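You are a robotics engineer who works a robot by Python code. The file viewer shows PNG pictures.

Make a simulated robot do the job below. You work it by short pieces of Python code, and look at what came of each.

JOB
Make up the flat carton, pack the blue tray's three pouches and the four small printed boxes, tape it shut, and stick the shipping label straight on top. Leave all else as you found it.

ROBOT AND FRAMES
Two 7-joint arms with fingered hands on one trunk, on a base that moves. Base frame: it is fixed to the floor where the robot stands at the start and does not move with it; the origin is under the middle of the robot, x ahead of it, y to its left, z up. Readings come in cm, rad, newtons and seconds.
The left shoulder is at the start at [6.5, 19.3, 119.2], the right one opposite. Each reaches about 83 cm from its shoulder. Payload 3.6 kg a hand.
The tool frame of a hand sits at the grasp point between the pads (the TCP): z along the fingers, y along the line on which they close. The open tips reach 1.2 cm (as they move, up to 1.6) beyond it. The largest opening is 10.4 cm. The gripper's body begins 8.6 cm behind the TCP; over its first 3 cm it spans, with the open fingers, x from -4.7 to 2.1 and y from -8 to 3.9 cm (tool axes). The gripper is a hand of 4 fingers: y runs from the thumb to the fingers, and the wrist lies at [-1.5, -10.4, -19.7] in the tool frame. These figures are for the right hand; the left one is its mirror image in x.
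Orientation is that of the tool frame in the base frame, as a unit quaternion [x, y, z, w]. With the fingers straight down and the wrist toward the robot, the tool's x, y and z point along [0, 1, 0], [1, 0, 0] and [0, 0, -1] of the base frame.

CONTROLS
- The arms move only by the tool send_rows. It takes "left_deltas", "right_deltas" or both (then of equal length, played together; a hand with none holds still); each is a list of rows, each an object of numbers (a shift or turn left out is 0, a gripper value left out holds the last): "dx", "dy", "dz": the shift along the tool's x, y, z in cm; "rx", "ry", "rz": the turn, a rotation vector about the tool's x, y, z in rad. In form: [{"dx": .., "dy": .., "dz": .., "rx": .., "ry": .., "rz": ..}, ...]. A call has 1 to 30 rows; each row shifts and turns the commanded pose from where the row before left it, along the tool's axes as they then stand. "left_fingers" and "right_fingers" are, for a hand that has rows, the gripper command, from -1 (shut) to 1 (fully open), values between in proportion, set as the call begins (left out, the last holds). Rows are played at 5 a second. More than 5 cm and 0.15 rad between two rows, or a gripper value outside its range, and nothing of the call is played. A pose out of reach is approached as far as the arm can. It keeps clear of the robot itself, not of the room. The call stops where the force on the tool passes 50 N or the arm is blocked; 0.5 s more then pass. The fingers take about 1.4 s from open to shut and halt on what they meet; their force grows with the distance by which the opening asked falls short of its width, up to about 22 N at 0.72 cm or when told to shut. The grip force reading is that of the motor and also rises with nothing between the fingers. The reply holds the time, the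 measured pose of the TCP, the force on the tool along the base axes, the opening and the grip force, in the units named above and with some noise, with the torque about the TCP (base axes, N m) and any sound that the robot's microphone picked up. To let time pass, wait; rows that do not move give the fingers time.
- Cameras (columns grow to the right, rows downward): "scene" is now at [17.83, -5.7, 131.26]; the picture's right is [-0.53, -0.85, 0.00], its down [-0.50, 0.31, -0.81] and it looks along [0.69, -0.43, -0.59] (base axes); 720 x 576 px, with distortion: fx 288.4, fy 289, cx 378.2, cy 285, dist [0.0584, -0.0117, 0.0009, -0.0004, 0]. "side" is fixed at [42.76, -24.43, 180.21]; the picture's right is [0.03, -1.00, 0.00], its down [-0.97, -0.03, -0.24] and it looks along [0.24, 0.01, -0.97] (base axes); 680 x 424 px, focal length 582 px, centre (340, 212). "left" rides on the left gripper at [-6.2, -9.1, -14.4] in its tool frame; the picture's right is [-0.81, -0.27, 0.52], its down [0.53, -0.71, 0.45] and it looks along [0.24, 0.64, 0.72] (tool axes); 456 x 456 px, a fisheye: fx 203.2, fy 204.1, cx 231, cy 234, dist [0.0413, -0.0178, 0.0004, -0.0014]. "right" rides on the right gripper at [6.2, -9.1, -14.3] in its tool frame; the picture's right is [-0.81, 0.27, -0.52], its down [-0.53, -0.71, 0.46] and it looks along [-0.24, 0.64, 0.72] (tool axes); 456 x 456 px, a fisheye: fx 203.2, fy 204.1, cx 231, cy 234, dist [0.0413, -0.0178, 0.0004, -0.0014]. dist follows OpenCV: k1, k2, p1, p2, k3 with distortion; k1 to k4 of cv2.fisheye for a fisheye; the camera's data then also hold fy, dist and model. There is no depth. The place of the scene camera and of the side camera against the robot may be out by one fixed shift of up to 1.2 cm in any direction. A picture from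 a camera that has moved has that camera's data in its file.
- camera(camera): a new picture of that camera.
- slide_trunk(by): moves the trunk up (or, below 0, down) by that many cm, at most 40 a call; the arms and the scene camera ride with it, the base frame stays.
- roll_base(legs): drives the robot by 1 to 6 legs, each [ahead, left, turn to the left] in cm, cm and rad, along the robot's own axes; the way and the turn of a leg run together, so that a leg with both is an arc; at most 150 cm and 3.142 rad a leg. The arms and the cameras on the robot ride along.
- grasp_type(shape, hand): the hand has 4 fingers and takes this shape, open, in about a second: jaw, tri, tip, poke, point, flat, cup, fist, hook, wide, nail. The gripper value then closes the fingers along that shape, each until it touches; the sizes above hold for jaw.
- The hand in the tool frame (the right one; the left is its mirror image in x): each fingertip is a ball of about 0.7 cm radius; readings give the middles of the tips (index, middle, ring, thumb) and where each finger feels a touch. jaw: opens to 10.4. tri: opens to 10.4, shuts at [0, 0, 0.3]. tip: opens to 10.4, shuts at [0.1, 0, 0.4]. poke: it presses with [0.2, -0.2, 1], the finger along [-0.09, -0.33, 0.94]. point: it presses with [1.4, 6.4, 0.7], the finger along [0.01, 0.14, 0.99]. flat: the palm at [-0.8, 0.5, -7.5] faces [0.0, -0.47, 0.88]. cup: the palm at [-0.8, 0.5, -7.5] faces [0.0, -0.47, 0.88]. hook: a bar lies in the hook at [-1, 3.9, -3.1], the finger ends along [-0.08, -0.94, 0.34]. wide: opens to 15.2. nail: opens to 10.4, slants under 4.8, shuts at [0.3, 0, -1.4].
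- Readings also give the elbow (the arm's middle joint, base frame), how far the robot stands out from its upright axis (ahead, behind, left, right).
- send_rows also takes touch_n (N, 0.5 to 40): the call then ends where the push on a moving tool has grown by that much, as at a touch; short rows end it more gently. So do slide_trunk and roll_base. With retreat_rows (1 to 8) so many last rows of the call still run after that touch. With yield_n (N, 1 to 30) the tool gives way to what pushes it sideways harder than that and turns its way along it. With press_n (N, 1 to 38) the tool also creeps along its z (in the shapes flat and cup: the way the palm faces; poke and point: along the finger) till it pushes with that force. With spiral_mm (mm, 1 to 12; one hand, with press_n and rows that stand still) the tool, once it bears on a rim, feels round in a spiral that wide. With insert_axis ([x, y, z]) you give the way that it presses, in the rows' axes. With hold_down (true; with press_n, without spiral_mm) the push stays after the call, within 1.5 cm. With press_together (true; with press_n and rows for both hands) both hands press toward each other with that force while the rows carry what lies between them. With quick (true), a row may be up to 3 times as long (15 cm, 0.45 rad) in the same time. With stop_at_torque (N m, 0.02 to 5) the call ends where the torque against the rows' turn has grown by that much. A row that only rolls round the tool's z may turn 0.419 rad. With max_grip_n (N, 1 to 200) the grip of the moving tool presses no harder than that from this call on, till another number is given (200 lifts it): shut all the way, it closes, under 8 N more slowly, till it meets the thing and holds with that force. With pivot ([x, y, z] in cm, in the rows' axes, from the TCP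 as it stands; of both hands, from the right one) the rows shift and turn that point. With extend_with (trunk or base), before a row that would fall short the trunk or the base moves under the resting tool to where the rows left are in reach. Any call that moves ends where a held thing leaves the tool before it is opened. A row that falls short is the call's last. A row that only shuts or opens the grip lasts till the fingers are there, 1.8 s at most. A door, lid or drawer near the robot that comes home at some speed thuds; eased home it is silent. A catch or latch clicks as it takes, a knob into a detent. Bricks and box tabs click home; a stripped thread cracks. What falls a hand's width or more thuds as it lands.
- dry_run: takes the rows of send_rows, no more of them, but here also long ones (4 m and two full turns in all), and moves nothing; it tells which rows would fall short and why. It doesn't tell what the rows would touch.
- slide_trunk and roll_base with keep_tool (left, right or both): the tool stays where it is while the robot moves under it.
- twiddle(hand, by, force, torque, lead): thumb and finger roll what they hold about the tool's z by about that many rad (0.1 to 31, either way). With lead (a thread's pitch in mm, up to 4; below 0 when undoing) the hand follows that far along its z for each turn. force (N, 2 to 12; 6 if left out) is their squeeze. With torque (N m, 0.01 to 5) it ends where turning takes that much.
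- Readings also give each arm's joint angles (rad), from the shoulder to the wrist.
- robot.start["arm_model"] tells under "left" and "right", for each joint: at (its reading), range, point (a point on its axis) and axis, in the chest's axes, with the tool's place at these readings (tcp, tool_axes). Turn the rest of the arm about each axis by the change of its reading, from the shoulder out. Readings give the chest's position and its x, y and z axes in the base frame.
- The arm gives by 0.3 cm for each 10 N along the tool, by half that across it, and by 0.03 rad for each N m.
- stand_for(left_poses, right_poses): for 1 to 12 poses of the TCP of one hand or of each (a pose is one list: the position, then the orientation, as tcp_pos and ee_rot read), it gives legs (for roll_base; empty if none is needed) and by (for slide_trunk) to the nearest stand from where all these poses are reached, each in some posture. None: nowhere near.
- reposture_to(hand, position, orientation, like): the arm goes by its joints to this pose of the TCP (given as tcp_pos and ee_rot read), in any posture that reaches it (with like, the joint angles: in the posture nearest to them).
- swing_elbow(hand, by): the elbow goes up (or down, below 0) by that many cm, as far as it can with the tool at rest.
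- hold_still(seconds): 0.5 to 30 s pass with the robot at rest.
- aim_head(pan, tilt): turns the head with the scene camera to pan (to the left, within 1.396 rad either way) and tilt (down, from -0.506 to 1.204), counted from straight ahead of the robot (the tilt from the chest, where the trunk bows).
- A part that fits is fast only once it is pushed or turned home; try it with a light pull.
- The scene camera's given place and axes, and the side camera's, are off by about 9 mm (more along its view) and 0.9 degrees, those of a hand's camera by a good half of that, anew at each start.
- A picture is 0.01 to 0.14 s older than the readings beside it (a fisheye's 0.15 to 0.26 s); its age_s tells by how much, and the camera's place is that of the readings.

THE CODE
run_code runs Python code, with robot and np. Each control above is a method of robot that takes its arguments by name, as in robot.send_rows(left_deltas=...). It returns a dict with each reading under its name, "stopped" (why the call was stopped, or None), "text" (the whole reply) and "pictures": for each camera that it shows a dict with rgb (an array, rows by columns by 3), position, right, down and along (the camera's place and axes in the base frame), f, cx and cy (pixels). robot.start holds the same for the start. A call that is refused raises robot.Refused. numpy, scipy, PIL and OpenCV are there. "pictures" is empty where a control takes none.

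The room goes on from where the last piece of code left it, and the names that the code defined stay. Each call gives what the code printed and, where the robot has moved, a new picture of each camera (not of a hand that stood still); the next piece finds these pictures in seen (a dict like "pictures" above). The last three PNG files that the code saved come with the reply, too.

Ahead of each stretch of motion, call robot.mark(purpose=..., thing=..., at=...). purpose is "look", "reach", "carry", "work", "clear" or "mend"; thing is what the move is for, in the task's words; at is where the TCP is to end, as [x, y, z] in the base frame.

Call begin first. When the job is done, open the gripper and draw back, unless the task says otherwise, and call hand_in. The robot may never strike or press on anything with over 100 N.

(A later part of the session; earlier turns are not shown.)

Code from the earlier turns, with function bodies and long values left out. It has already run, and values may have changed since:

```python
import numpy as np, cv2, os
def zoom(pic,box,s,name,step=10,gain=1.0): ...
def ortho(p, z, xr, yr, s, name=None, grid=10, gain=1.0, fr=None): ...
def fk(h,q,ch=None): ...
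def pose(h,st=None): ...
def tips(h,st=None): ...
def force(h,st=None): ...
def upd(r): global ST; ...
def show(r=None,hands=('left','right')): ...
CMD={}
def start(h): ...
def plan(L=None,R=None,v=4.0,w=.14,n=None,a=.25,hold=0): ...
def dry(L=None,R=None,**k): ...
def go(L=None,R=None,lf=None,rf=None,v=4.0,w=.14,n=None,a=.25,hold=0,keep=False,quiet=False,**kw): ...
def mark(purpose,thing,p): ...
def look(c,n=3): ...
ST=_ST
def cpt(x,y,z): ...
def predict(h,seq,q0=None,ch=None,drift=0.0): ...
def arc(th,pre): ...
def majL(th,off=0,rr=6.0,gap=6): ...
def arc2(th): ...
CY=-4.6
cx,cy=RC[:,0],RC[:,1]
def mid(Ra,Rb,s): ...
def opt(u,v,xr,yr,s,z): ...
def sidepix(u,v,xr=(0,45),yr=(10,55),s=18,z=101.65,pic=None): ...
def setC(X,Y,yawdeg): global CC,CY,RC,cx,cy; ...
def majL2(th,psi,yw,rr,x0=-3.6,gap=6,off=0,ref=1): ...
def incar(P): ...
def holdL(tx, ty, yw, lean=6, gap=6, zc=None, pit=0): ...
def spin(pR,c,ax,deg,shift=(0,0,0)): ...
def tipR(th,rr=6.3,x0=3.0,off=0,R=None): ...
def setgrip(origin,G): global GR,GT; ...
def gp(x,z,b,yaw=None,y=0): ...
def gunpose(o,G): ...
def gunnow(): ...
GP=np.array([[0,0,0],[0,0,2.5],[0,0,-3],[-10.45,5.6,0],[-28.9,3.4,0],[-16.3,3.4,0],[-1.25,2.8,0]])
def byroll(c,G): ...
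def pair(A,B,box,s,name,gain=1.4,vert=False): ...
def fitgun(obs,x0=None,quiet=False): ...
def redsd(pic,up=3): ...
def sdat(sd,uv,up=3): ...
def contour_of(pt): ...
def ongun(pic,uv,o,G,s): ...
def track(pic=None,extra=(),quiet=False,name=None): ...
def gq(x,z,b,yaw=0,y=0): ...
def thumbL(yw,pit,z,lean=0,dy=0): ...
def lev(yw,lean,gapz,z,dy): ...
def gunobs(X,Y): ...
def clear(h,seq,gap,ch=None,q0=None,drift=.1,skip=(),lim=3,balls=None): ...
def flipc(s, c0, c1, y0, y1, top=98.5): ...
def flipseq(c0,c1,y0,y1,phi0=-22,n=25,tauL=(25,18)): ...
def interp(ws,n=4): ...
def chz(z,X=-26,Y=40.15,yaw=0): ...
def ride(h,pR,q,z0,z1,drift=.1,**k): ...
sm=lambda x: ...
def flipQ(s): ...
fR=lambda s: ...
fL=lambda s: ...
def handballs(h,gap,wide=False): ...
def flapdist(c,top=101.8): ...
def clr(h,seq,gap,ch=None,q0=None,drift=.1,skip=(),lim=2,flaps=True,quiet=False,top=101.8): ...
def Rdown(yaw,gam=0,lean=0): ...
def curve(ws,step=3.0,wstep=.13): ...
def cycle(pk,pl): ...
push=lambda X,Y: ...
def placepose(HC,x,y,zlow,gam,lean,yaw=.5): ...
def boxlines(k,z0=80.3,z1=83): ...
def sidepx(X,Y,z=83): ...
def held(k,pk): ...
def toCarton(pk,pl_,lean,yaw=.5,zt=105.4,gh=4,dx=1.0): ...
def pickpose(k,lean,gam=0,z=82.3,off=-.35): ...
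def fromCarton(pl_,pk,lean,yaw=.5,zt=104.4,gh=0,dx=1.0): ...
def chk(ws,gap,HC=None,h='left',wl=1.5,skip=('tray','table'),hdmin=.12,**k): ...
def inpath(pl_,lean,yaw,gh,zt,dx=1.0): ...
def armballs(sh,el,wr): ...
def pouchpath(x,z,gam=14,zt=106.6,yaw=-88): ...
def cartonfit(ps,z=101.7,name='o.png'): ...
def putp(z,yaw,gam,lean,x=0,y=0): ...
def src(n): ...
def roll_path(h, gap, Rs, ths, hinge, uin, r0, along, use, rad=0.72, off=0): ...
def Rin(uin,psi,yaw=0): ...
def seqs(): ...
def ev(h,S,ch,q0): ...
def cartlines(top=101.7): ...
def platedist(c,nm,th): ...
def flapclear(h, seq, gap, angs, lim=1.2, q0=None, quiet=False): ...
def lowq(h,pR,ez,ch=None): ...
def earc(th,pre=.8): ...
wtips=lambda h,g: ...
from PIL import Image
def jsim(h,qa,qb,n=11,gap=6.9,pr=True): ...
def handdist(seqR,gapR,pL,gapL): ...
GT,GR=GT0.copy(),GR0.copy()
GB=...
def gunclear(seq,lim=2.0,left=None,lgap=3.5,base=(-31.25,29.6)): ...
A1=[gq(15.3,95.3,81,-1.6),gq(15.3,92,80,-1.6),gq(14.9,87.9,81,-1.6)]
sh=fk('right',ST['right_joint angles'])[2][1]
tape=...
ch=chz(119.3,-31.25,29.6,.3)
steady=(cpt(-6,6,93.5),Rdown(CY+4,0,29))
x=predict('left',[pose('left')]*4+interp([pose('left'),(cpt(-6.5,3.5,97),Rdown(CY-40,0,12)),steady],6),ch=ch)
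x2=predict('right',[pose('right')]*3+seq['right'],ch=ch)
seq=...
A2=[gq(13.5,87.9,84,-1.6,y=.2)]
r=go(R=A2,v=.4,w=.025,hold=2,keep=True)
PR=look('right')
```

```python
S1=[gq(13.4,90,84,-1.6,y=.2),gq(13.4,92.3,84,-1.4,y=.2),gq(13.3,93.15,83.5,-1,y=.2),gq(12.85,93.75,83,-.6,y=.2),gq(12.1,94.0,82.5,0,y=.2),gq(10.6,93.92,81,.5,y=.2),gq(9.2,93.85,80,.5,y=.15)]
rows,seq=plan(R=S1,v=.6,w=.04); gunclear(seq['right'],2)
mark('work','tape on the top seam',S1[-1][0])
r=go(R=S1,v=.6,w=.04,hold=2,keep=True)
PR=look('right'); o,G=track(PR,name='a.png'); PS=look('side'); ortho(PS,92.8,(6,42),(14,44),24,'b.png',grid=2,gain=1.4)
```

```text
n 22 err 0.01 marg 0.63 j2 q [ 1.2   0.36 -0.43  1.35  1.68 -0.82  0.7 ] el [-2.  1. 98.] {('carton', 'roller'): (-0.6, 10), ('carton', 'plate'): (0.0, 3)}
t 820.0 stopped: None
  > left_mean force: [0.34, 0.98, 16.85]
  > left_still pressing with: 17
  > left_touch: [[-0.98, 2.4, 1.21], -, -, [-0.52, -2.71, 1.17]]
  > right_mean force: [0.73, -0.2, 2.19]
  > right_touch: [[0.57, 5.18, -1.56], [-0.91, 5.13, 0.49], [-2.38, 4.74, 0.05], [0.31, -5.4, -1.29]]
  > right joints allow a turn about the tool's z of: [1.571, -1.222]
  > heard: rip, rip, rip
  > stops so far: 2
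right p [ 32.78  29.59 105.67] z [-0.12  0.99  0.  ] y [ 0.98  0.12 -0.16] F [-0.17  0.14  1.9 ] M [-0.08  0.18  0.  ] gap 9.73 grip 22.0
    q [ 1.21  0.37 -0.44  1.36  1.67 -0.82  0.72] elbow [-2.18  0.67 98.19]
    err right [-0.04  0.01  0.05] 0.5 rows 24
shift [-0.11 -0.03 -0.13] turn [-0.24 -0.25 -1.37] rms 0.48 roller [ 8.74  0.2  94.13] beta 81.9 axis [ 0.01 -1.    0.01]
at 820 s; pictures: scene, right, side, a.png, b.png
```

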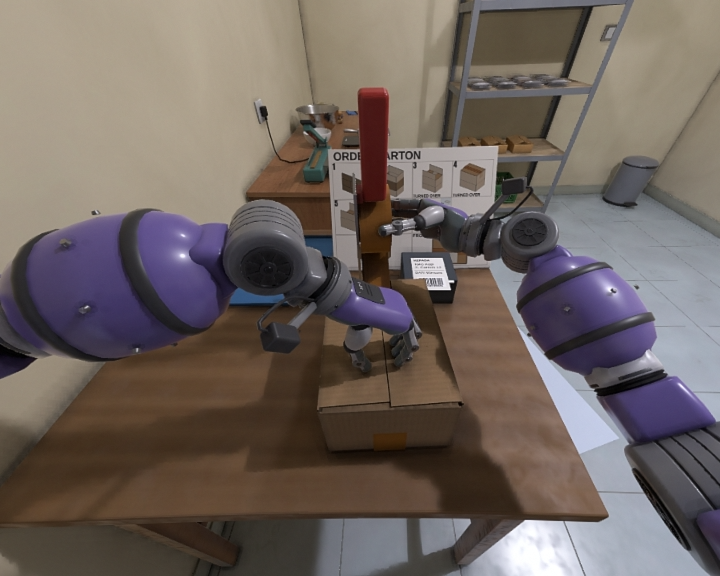

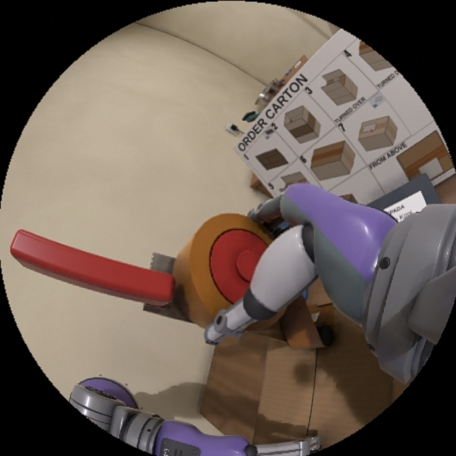

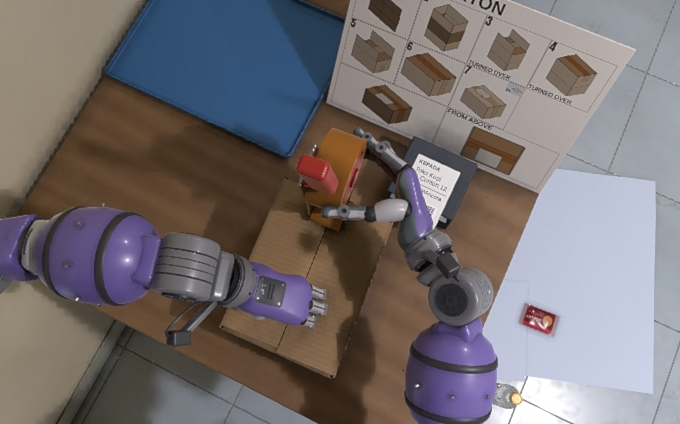

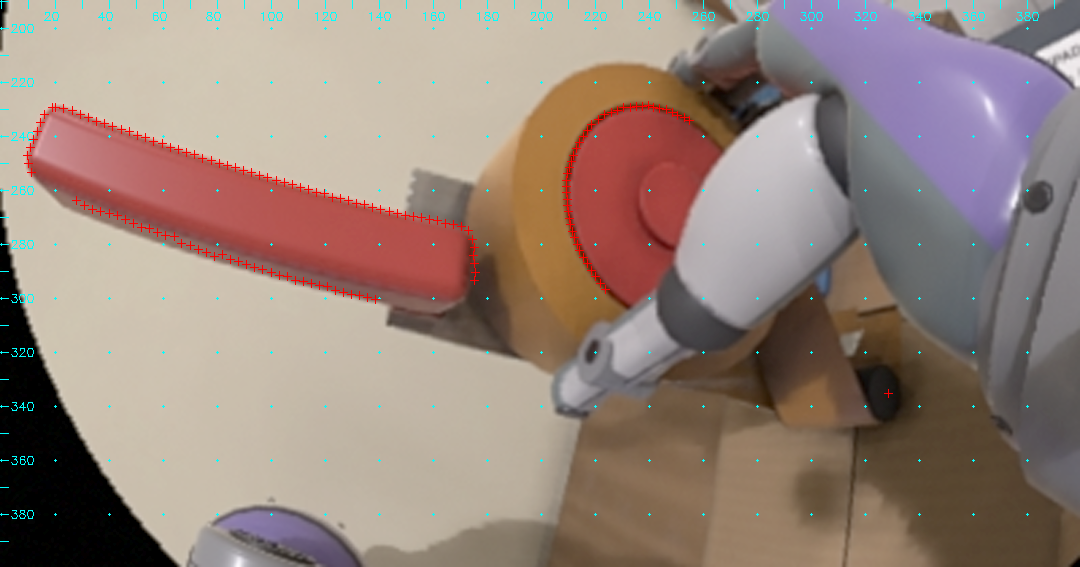

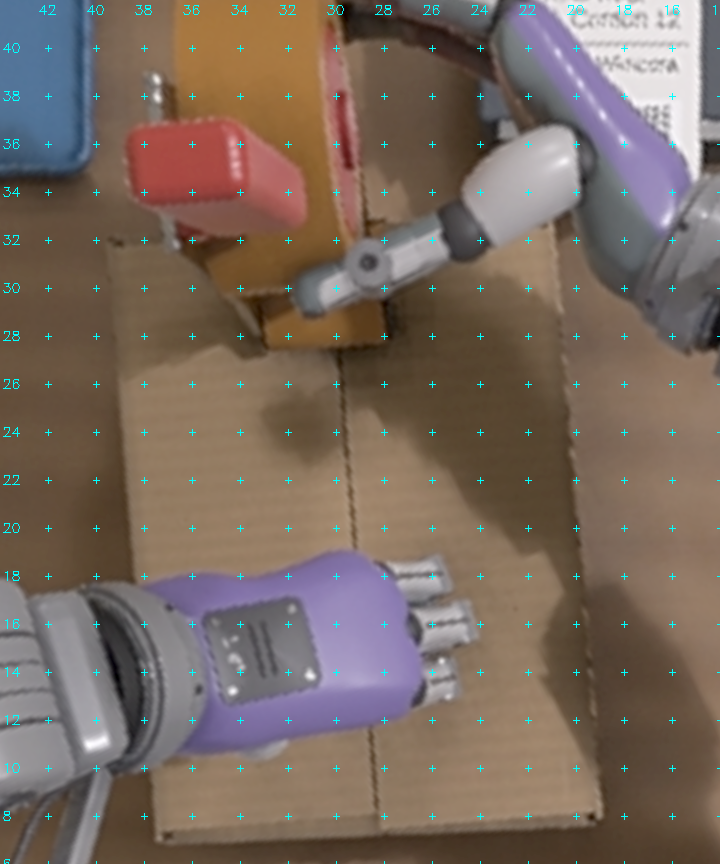

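```python
S2=[gq(7,93.75,79.5,.3,y=-.1),gq(4.3,93.68,79,0,y=-.15)]
rows,seq=plan(R=S2,v=.8); gunclear(seq['right'],3)
S4=[gq(0,93.8,70),gq(-5,93.8,52),gq(-10,93.8,36),gq(-13.4,93.8,30),gq(-13.4,87.5,30),gq(-13.6,87.5,54)]
tL=wtips('left',3.5)
def steadypose(yw,lean,x,y,z=92.95):
    best=None
    for g in np.arange(-25,25,.25):
        R=Rdown(CY+yw,g,lean); t=tL@R.T; d=abs(t[:3,2].min()-t[3,2])
        if best is None or d<best[0]: best=(d,g,R,t)
    d,g,R,t=best; return (cpt(x,y,z+.72)-t[3],R),g
for yw,lean,x,y in ((4,29,-7.5,6.0),(-10,26,-7.5,6.6),(10,24,-7,5.6),(-20,26,-6,7.2),(4,24,-4,6.0)):
    st,g=steadypose(yw,lean,x,y); print((yw,lean,x,y),'g',g,incar(tL@st[1].T+st[0]).round(1).tolist(),'cam',incar(st[0]+st[1]@[-6.2,-9.1,-14.4]).round(1))
    x_=predict('left',interp([pose('left'),(cpt(-6.5,3.5,97),Rdown(CY-40,0,12)),st],6)); print('   elbow',x_[-1][2].round(0),max(y[2][1] for y in x_).round(1),x_[-1][0].round(2))
    gunclear(interp([start('right')]+S2+S4,4)[8:],2.5,left=st)
```

```text
n 8 err 0.01 marg 0.78 j2 q [ 1.06  0.47 -0.42  1.63  1.62 -0.75  0.83] el [-6. -2. 96.] {('carton', 'roller'): (-0.3, 7), ('carton', 'blade'): (2.1, 6)}
(4, 29, -7.5, 6.0) g -14.25 [[-2.6, 6.4, 95.0], [-2.7, 7.8, 94.1], [-2.9, 9.5, 93.7], [-7.5, 6.0, 93.7]] cam [-17.5   6.  107.7]
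   elbow [ -7.  70. 103.] 71.5 [ 1.27  0.82 -1.21  2.47  0.13 -1.45  1.82]
n 24 err 0.01 marg 0.19 j4 q [ 0.16  0.45 -0.09  2.24  1.93 -0.68 -0.04] el [-30.  -3.  91.] {('carton', 'roller'): (-0.6, 16), ('left', 'roller'): (1.8, 9), ('carton', 'blade'): (-0.5, 20), ('carton', 'roll'): (1.8, 22), ('left', 'roll'): (1.1, 15), ('left', 'handle'): (1.9, 9), ('carton', 'plate'): (1.9, 23), ('left', 'plate'): (0.6, 8)}
(-10, 26, -7.5, 6.6) g -12.25 [[-2.7, 5.6, 94.8], [-2.4, 7.1, 94.0], [-2.1, 8.7, 93.7], [-7.5, 6.6, 93.7]] cam [-16.9   8.4 108. ]
   elbow [ -8.  73. 105.] 72.8 [ 1.31  0.93 -1.16  2.41  0.39 -1.16  1.57]
n 24 err 0.01 marg 0.19 j4 q [ 0.16  0.45 -0.09  2.24  1.93 -0.68 -0.04] el [-30.  -3.  91.] {('carton', 'roller'): (-0.6, 16), ('left', 'roller'): (1.6, 5), ('carton', 'blade'): (-0.5, 20), ('left', 'blade'): (2.3, 6), ('carton', 'roll'): (1.8, 22), ('carton', 'plate'): (1.9, 23), ('left', 'plate'): (2.1, 4)}
(10, 24, -7, 5.6) g -10.75 [[-2.1, 6.3, 94.7], [-2.4, 7.8, 94.0], [-2.6, 9.4, 93.7], [-7.0, 5.6, 93.7]] cam [-16.    3.7 108.2]
   elbow [ -4.  68. 104.] 70.5 [ 1.38  0.72 -1.26  2.42  0.23 -1.64  1.84]
n 24 err 0.01 marg 0.19 j4 q [ 0.16  0.45 -0.09  2.24  1.93 -0.68 -0.04] el [-30.  -3.  91.] {('carton', 'roller'): (-0.6, 16), ('left', 'roller'): (1.4, 9), ('carton', 'blade'): (-0.5, 20), ('left', 'blade'): (2.2, 11), ('carton', 'roll'): (1.8, 22), ('left', 'roll'): (-1.1, 12), ('left', 'handle'): (-0.3, 8), ('carton', 'plate'): (1.9, 23), ('left', 'plate'): (-1.4, 7), ('left', 'idx'): (1.2, 15), ('left', 'mid'): (1.4, 15)}
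(-20, 26, -6, 7.2) g -12.25 [[-1.4, 5.4, 94.8], [-0.9, 6.8, 94.0], [-0.3, 8.4, 93.7], [-6.0, 7.2, 93.7]] cam [-14.9  10.5 108. ]
   elbow [ -9.  74. 107.] 73.8 [ 1.34  0.98 -1.13  2.3   0.6  -0.92  1.32]
n 24 err 0.01 marg 0.19 j4 q [ 0.16  0.45 -0.09  2.24  1.93 -0.68 -0.04] el [-30.  -3.  91.] {('carton', 'roller'): (-0.6, 16), ('left', 'roller'): (1.4, 4), ('carton', 'blade'): (-0.5, 20), ('left', 'blade'): (2.1, 5), ('carton', 'roll'): (1.8, 22), ('carton', 'plate'): (1.9, 23), ('left', 'plate'): (2.0, 3)}
(4, 24, -4, 6.0) g -10.75 [[0.9, 6.1, 94.7], [0.8, 7.7, 94.0], [0.7, 9.3, 93.7], [-4.0, 6.0, 93.7]] cam [-13.1   5.1 108.2]
   elbow [ -5.  69. 105.] 70.7 [ 1.39  0.78 -1.2   2.32  0.32 -1.43  1.71]
n 24 err 0.01 marg 0.19 j4 q [ 0.16  0.45 -0.09  2.24  1.93 -0.68 -0.04] el [-30.  -3.  91.] {('carton', 'roller'): (-0.6, 16), ('left', 'roller'): (1.8, 6), ('carton', 'blade'): (-0.5, 20), ('carton', 'roll'): (1.8, 22), ('left', 'roll'): (0.3, 11), ('left', 'handle'): (1.1, 7), ('carton', 'plate'): (1.9, 23), ('left', 'plate'): (-0.5, 6)}
at 820 s; pictures: none, as the robot has not moved
```

```python
r=go(R=S2,v=.8,hold=1,keep=True)
if not r['stopped']:
    cmdR=CMD['right']
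    r=robot.slide_trunk(by=7,keep_tool='both'); upd(r); show(r); CMD.clear()
    print(cmdR[0],pose('right')[0],incar(tips('left')),ST['chest position'])
PR=look('right'); o,G=track(PR); PS=look('side'); ortho(PS,92.8,(6,42),(14,44),24,'b.png',grid=2,gain=1.4)
```

```text
t 822.3 stopped: None
  > left_still pressing with: 17
  > left_touch: [[-1.0, 2.47, 1.2], -, -, [-0.52, -2.69, 1.1]]
  > right_touch: [[0.68, 5.14, -1.62], [-1.04, 5.24, 0.6], [-2.45, 4.7, 0.07], [0.23, -5.39, -1.32]]
  > right joints allow a turn about the tool's z of: [2.094, -1.571]
  > heard: rip, rip
  > stops so far: 2
right p [ 27.68  28.8  105.63] z [-0.12  0.99  0.  ] y [ 0.98  0.11 -0.14] F [-0.04  0.09  3.8 ] M [-0.09  0.14  0.01] gap 9.73 grip 21.9
    q [ 1.07  0.48 -0.44  1.63  1.64 -0.74  0.84] elbow [-5.96 -2.4  96.45]
    err right [-0.07 -0.03  0.11] 0.5 rows 9
t 824.0 stopped: None
  > left_still pressing with: 17
  > left_touch: [[-0.91, 2.38, 1.22], -, -, [-0.33, -2.59, 1.17]]
  > right_touch: [[0.73, 5.27, -1.63], [-0.85, 5.03, 0.59], [-2.31, 4.69, 0.06], [0.21, -5.47, -1.31]]
  > stops so far: 2
left p [13.31 29.2  94.1 ] z [-0.01 -0.   -1.  ] y [ 0.26 -0.97  0.  ] F [-0.18  1.35 19.7 ] M [ 0.27  0.19 -0.01] gap 3.59 grip 2.4
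    q [ 1.47  0.61 -1.43  1.79  1.34 -0.91 -0.2 ] elbow [ -1.64  64.89 115.51]
right p [ 27.7   28.69 105.76] z [-0.11  0.99  0.01] y [ 0.98  0.11 -0.15] F [2.15 0.11 5.7 ] M [-0.08  0.22 -0.03] gap 9.73 grip 22.0
    q [ 0.89  0.37 -0.42  1.35  1.79 -0.78  0.48] elbow [ -8.31   0.83 102.54]
[ 27.75  28.82 105.52] [ 27.7   28.69 105.76] [[-6.63 -1.88 93.87]
 [-4.94 -1.72 93.8 ]
 [-3.24 -1.49 94.15]
 [-6.85  2.68 93.94]] [12.04, 2.38, 126.53]
shift [-0.03  0.06 -0.12] turn [-0.58 -0.5  -0.41] rms 0.47 roller [ 4.07 -0.26 94.04] beta 80.1 axis [ 0.01 -1.    0.  ]
at 824 s; pictures: scene, right, side, b.png
```

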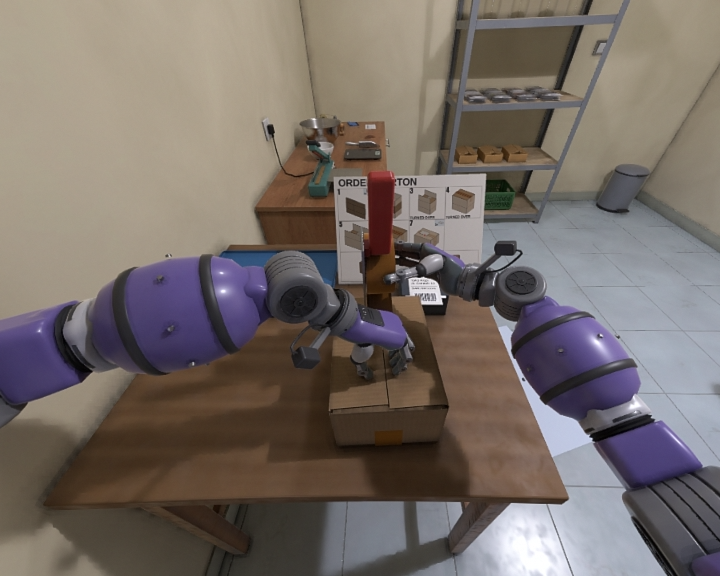

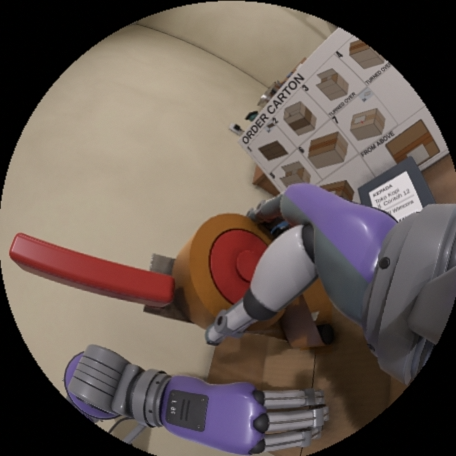

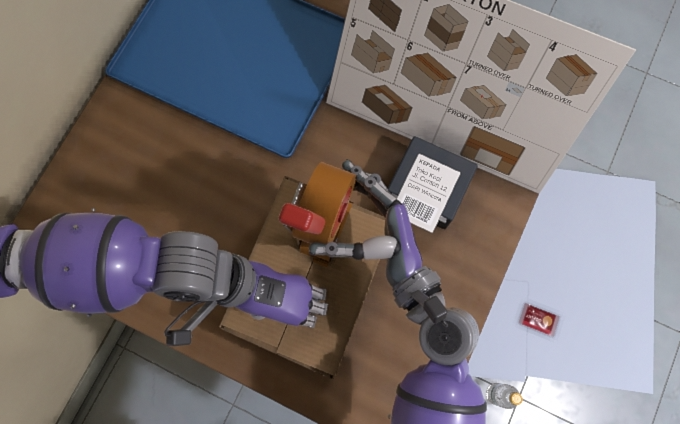

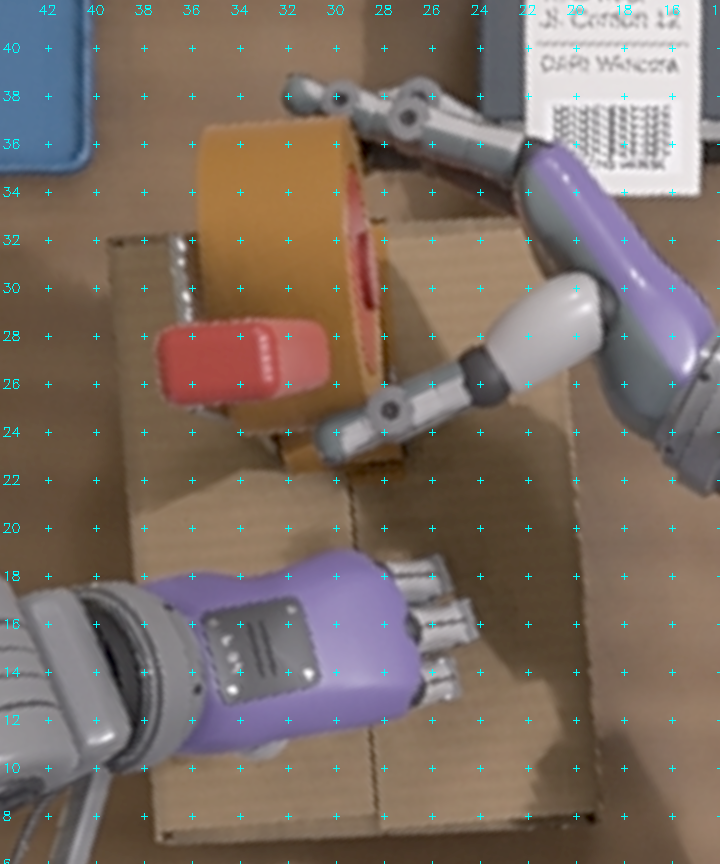

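```python
st,g=steadypose(-2,28,-7.0,6.4); print(g,incar(tL@st[1].T+st[0]).round(1).tolist())
p0,R0=pose('left')
LS=[(p0+[-.2,.3,1.5],R0),(cpt(-7.2,4.5,96.3),mid(R0,st[1],.45)),(st[0]+[0,0,1.6]+cy*.3,st[1]),(st[0]+[0,0,.1],st[1])]
rows,seq=plan(L=LS,v=2,w=.13); sq=seq['left']; print(len(sq))
def leftgun(sq,gap=3.5):
    hl=handballs('left',gap); hr=handballs('right',10.4); p,R=pose('right'); o_,G_=gunnow()
    GBs=[(o_+G_@np.array(m,float),rr) for m,rr in GB]+[(p+R@b[:3],b[3]) for b in hr]
    return [round(min(np.linalg.norm(a+A@c[:3]-g_)-c[3]-rr for c in hl for g_,rr in GBs),1) for a,A in sq]
print(leftgun(sq))
x_=flapclear('left',sq,3.5,dict(left=90,right=90),lim=.5); print([int(y[2][1]) for y in x_],x_[-1][0].round(2))
gunclear(interp([pose('right')]+S4,4),2.5,left=st)
dry(L=LS,v=2,w=.13)
```

```text
-13.5 [[-2.1, 6.2, 94.9], [-2.1, 7.7, 94.1], [-2.0, 9.3, 93.7], [-7.0, 6.4, 93.7]]
15
[np.float64(3.5), np.float64(3.6), np.float64(3.5), np.float64(3.2), np.float64(3.6), np.float64(3.8), np.float64(4.0), np.float64(4.5), np.float64(4.8), np.float64(4.7), np.float64(4.8), np.float64(5.1), np.float64(5.4), np.float64(5.6), np.float64(5.6)]
left err 0.00 marg 0.27 j4 elY 65..72 elz 106..116 {('left', 'ring'): (0.3, 14), ('left', 'thumb'): (0.2, 14)}
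[65, 66, 67, 68, 69, 70, 71, 71, 71, 71, 71, 71, 70, 69, 69] [ 0.83  0.78 -1.02  2.22  0.09 -1.1   1.57]
n 24 err 0.00 marg 0.49 j4 q [ 0.06  0.32 -0.1   1.93  2.03 -0.84 -0.32] el [-31.   1.  96.] {('carton', 'roller'): (-0.6, 16), ('left', 'roller'): (2.2, 5), ('carton', 'blade'): (-0.5, 20), ('carton', 'roll'): (1.8, 22), ('left', 'roll'): (2.4, 10), ('carton', 'plate'): (1.9, 23), ('left', 'plate'): (1.9, 7)}
15 rows: every row is in reach
at 824 s; pictures: scene, side
```

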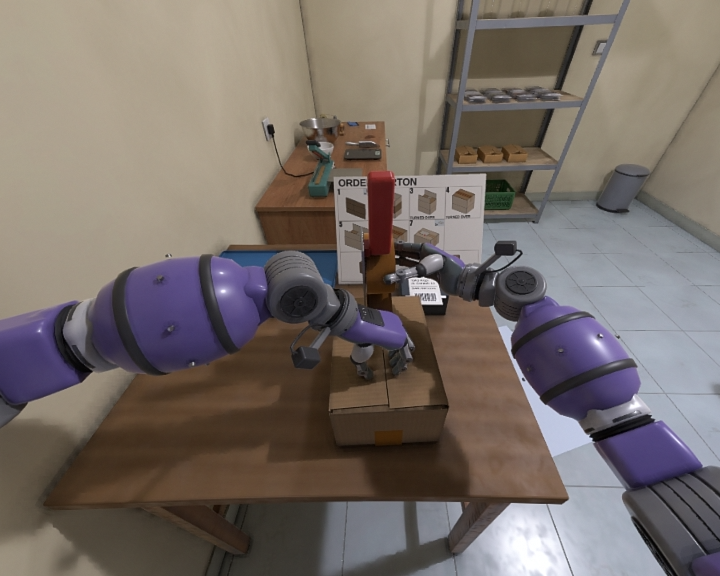

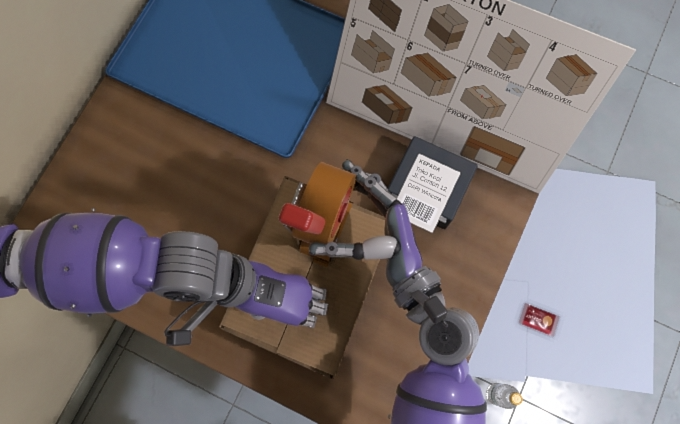

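```python
LS=[(p0+[-.2,.3,2.2],R0),(cpt(-7.2,4.5,97),mid(R0,st[1],.45)),(st[0]+[0,0,2.3]+cy*.1,st[1]),(st[0]+[0,0,-.05]-cy*.1,st[1])]
mark('work','carton',st[0])
r=go(L=LS,v=2,w=.13,hold=2); show(r,['right'])
print(incar(tips('left')).round(2))
PS=look('side'); ortho(PS,92.8,(4,40),(14,44),24,'b.png',grid=2,gain=1.4)
PL=look('left'); Image.fromarray(PL['rgb']).resize((912,912)).save('c.png')
```

```text
t 825.0 stopped: stopped in row 3 (left hand): the held thing left the tool; the commanded pose is now the measured one
  > right_touch: [[0.78, 5.25, -1.56], [-1.02, 5.11, 0.52], [-2.32, 4.69, 0.08], [0.25, -5.4, -1.37]]
  > left joints allow a turn about the tool's z of: [2.793, -2.967]
  > stops so far: 2
  > stopped in row 3 (left hand): the held thing left the tool; the commanded pose is now the measured one
left p [13.16 29.33 94.78] z [-0.01 -0.   -1.  ] y [ 0.26 -0.96  0.  ] F [0.41 0.3  0.7 ] M [-0.01 -0.03  0.  ] gap 3.26 grip 0.1
    q [ 1.48  0.62 -1.42  1.81  1.34 -0.92 -0.18] elbow [ -1.91  65.   115.63]
    err left [-1.49 -6.14  0.41] 85.4 rows 18
t 825.0 stopped: stopped in row 3 (left hand): the held thing left the tool; the commanded pose is now the measured one
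  > right_touch: [[0.78, 5.25, -1.56], [-1.02, 5.11, 0.52], [-2.32, 4.69, 0.08], [0.25, -5.4, -1.37]]
  > left joints allow a turn about the tool's z of: [2.793, -2.967]
  > stops so far: 2
  > stopped in row 3 (left hand): the held thing left the tool; the commanded pose is now the measured one
right p [ 27.88  28.77 105.63] z [-0.12  0.99  0.01] y [ 0.98  0.12 -0.16] F [-0.2   0.68  0.4 ] M [-0.07  0.19  0.  ] gap 9.73 grip 21.9
    q [ 0.89  0.38 -0.43  1.35  1.78 -0.78  0.5 ] elbow [ -8.11   0.53 102.72]
[[-6.73 -1.93 94.4 ]
 [-5.04 -1.64 94.4 ]
 [-3.37 -1.33 94.83]
 [-7.05  3.12 94.5 ]]
at 825 s; pictures: scene, left, side, b.png, c.png
```

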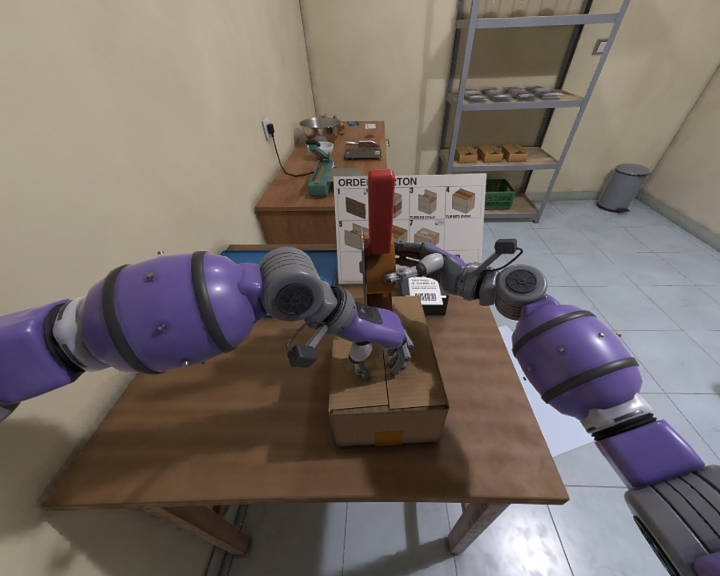

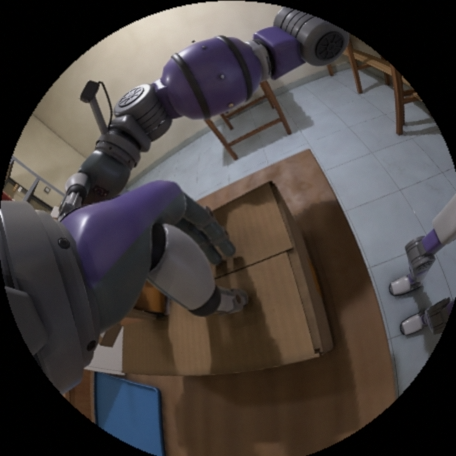

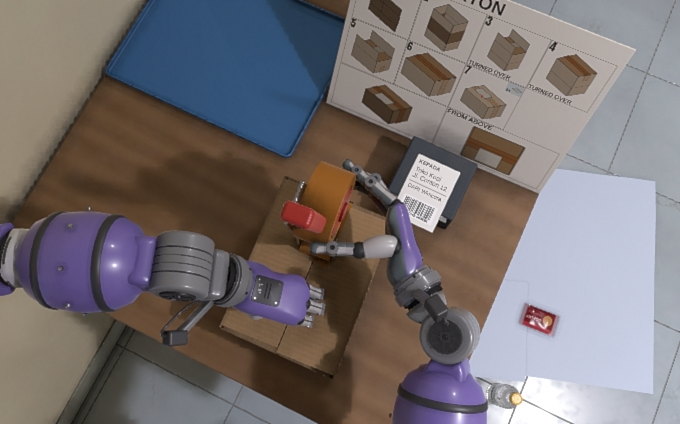

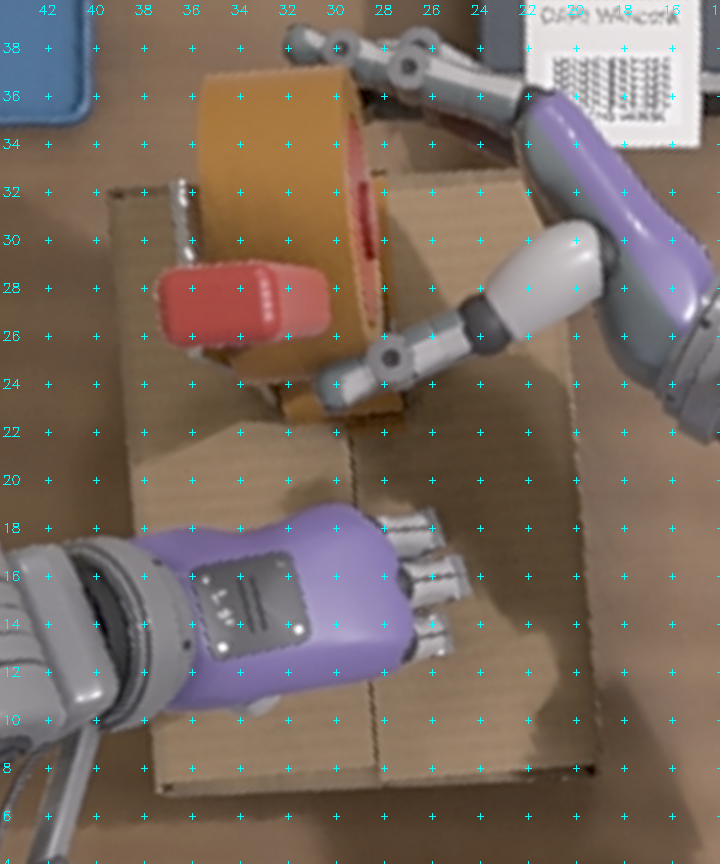

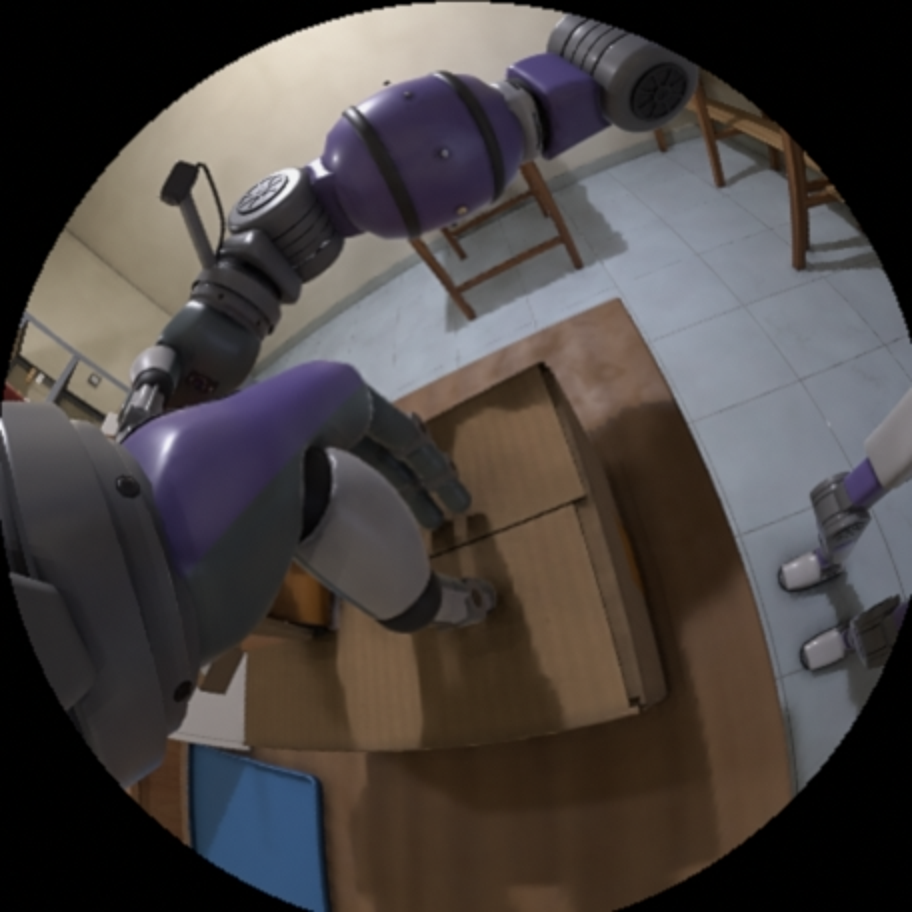

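```python
CMD.clear()
p0,R0=pose('left'); pR,RR_=pose('right')
LS=[(p0+[-.2,.4,.9],R0),(cpt(-7.2,4.5,96.4),mid(R0,st[1],.45)),(st[0]+[0,0,1.6]+cy*.1,st[1]),(st[0]+[0,0,-.6]-cy*.1,st[1])]
r=go(L=LS,R=[(pR+[0,0,-.15],RR_)],v=2,w=.13,hold=2,keep=True)
print(incar(tips('left')).round(2))
PS=look('side'); ortho(PS,92.8,(4,40),(14,44),24,'b.png',grid=2,gain=1.4)
PL=look('left'); Image.fromarray(PL['rgb']).resize((912,912)).save('c.png')
```

```text
t 829.2 stopped: None
  > left_mean force: [-1.79, 5.53, 16.36]
  > left_touch: [-, -, -, [0.29, -2.38, 1.1]]
  > right_mean force: [0.38, -0.21, 3.66]
  > right_touch: [[0.69, 5.16, -1.57], [-0.87, 5.12, 0.5], [-2.22, 4.67, 0.05], [0.23, -5.41, -1.31]]
  > left joints allow a turn about the tool's z of: [5.934, -1.745]
  > right joints allow a turn about the tool's z of: [1.745, -1.047]
  > stops so far: 2
left p [14.52 35.74 94.49] z [ 0.25 -0.46 -0.85] y [0.97 0.15 0.2 ] F [-3.95  3.79 17.3 ] M [-0.06  0.4  -0.13] gap 3.41 grip 0.1
    q [ 0.79  0.78 -0.98  2.22  0.09 -1.08  1.55] elbow [-14.38  69.56 105.52]
right p [ 27.73  28.71 105.59] z [-0.11  0.99  0.  ] y [ 0.98  0.11 -0.16] F [0.78 0.69 3.7 ] M [-0.1   0.21  0.  ] gap 9.73 grip 22.0
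    q [ 0.89  0.38 -0.42  1.35  1.78 -0.78  0.49] elbow [ -8.54   0.33 102.74]
    err left [-0.13  0.27  0.67] 0.8 rows 17
    err right [-0.16 -0.06  0.11] 0.2 rows 17
[[-2.21  6.34 94.96]
 [-2.13  7.85 94.16]
 [-2.17  9.55 93.72]
 [-6.96  6.5  93.93]]
at 829 s; pictures: scene, left, side, b.png, c.png
```

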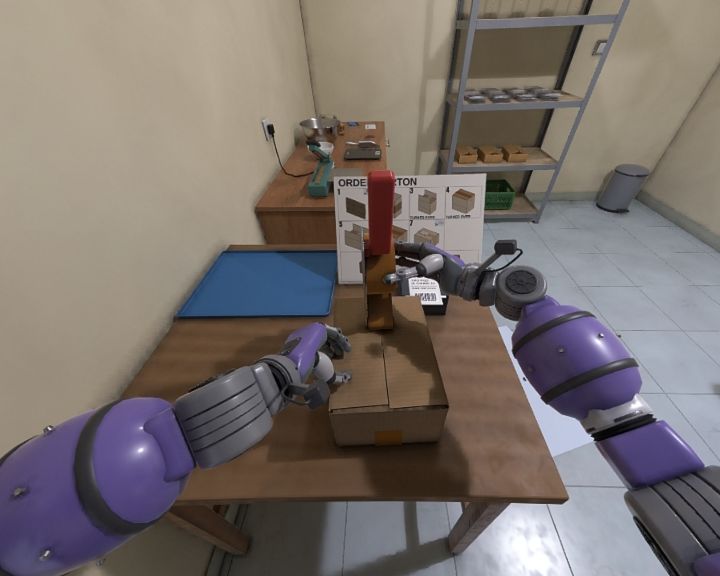

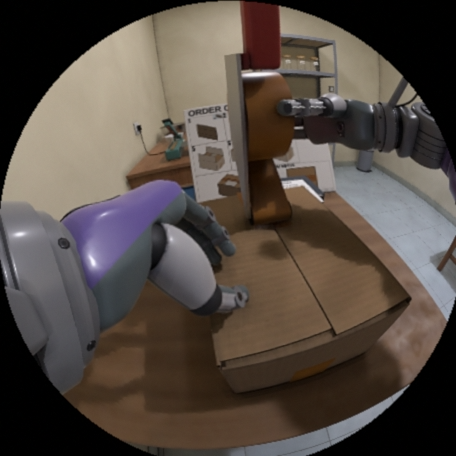

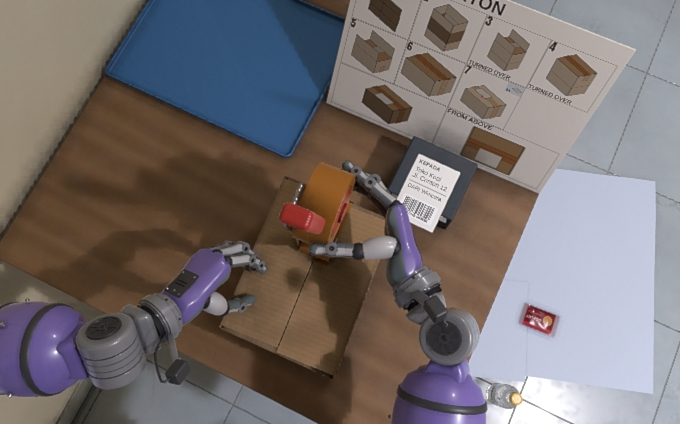

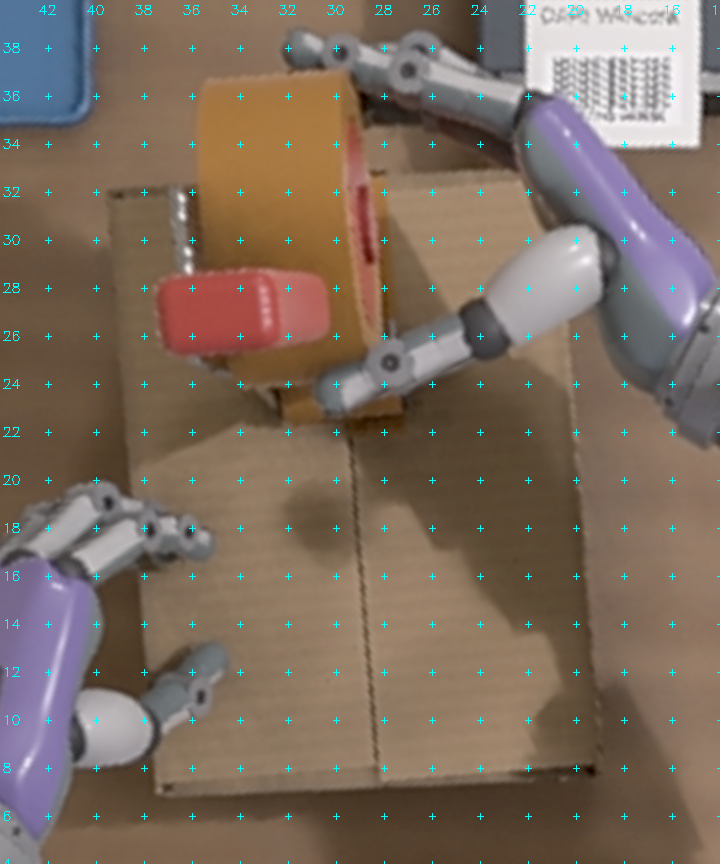

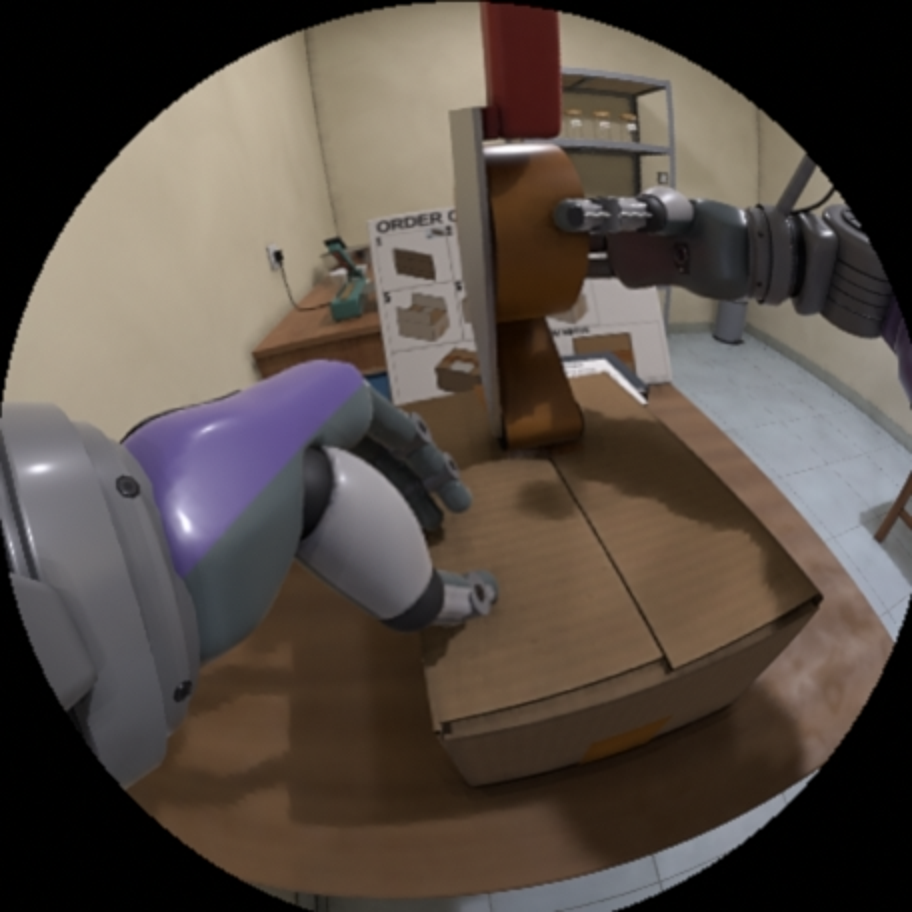

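```python
pc_,Rc_=CMD['left']; thb=tips('left')[3]
Lw=spin((pc_,Rc_),thb,cy,4.5,cy*.12+[0,0,-.05])
print(incar(tL@Lw[1].T+Lw[0]).round(2))
S4=[gq(0,93.7,70,0,y=-.15),gq(-5,93.68,52,0,y=-.15),gq(-9.5,93.62,37,0,y=-.15),gq(-11.6,93.62,33,-.5,y=-.15)]
rows,seq=plan(R=S4,v=1.2,w=.06); gunclear(seq['right'],2,left=Lw)
mark('work','tape on the top seam',S4[-1][0])
r=go(L=[Lw],R=S4,v=1.2,w=.06,hold=2,keep=True)
PR=look('right'); o,G=track(PR,name='a.png'); PS=look('side'); ortho(PS,92.8,(0,38),(14,44),24,'b.png',grid=2,gain=1.4)
PL=look('left'); zoom(PL,(200,150,456,406),3.5,'c.png',gain=1.5)
```

```text
[[-2.11  6.22 93.87]
 [-2.11  7.71 93.04]
 [-2.08  9.34 92.63]
 [-7.07  6.42 93.03]]
n 27 err 0.01 marg 0.52 j4 q [ 0.04  0.22 -0.01  1.99  2.13 -1.01 -0.63] el [-32.   4.  96.] {('carton', 'roller'): (-0.4, 20), ('left', 'plate'): (1.9, 15)}
t 835.3 stopped: None
  > left_mean force: [0.22, -1.52, 21.22]
  > left_touch: [-, -, [2.81, 2.43, 0.87], [0.55, -2.75, 1.08]]
  > right_mean force: [0.43, -0.68, 5.96]
  > right_touch: [[0.7, 5.27, -1.46], [-0.92, 5.2, 0.54], [-2.37, 4.85, 0.21], [0.02, -5.34, -1.22]]
  > left joints allow a turn about the tool's z of: [5.934, -1.745]
  > right joints allow a turn about the tool's z of: [0.698, -2.793]
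  > heard: rip, rip, rip, rip
  > stops so far: 2
left p [14.79 35.68 94.66] z [ 0.2  -0.45 -0.87] y [0.98 0.16 0.14] F [ 0.69 -0.78 21.6 ] M [0.09 0.14 0.27] gap 3.53 grip 0.1
    q [ 0.85  0.77 -0.99  2.2   0.19 -1.13  1.54] elbow [-13.01  69.24 105.94]
right p [  2.1   26.78 104.71] z [-0.09  1.   -0.02] y [0.76 0.08 0.65] F [ 0.61 -0.6   6.4 ] M [ 0.   -0.86  0.01] gap 9.82 grip 21.8
    q [ 0.04  0.2   0.    1.99  2.13 -1.04 -0.67] elbow [-31.72   4.45  95.69]
    err left [0.16 0.09 1.07] 0.8 rows 29
    err right [-0.2  -0.    0.25] 2.1 rows 29
shift [-0.   -0.18 -0.15] turn [0.02 0.71 1.55] rms 0.87 roller [-11.23   0.17  94.11] beta 29.4 axis [-0.   -1.   -0.01]
at 836 s; pictures: scene, right, left, side, a.png, b.png, c.png
```

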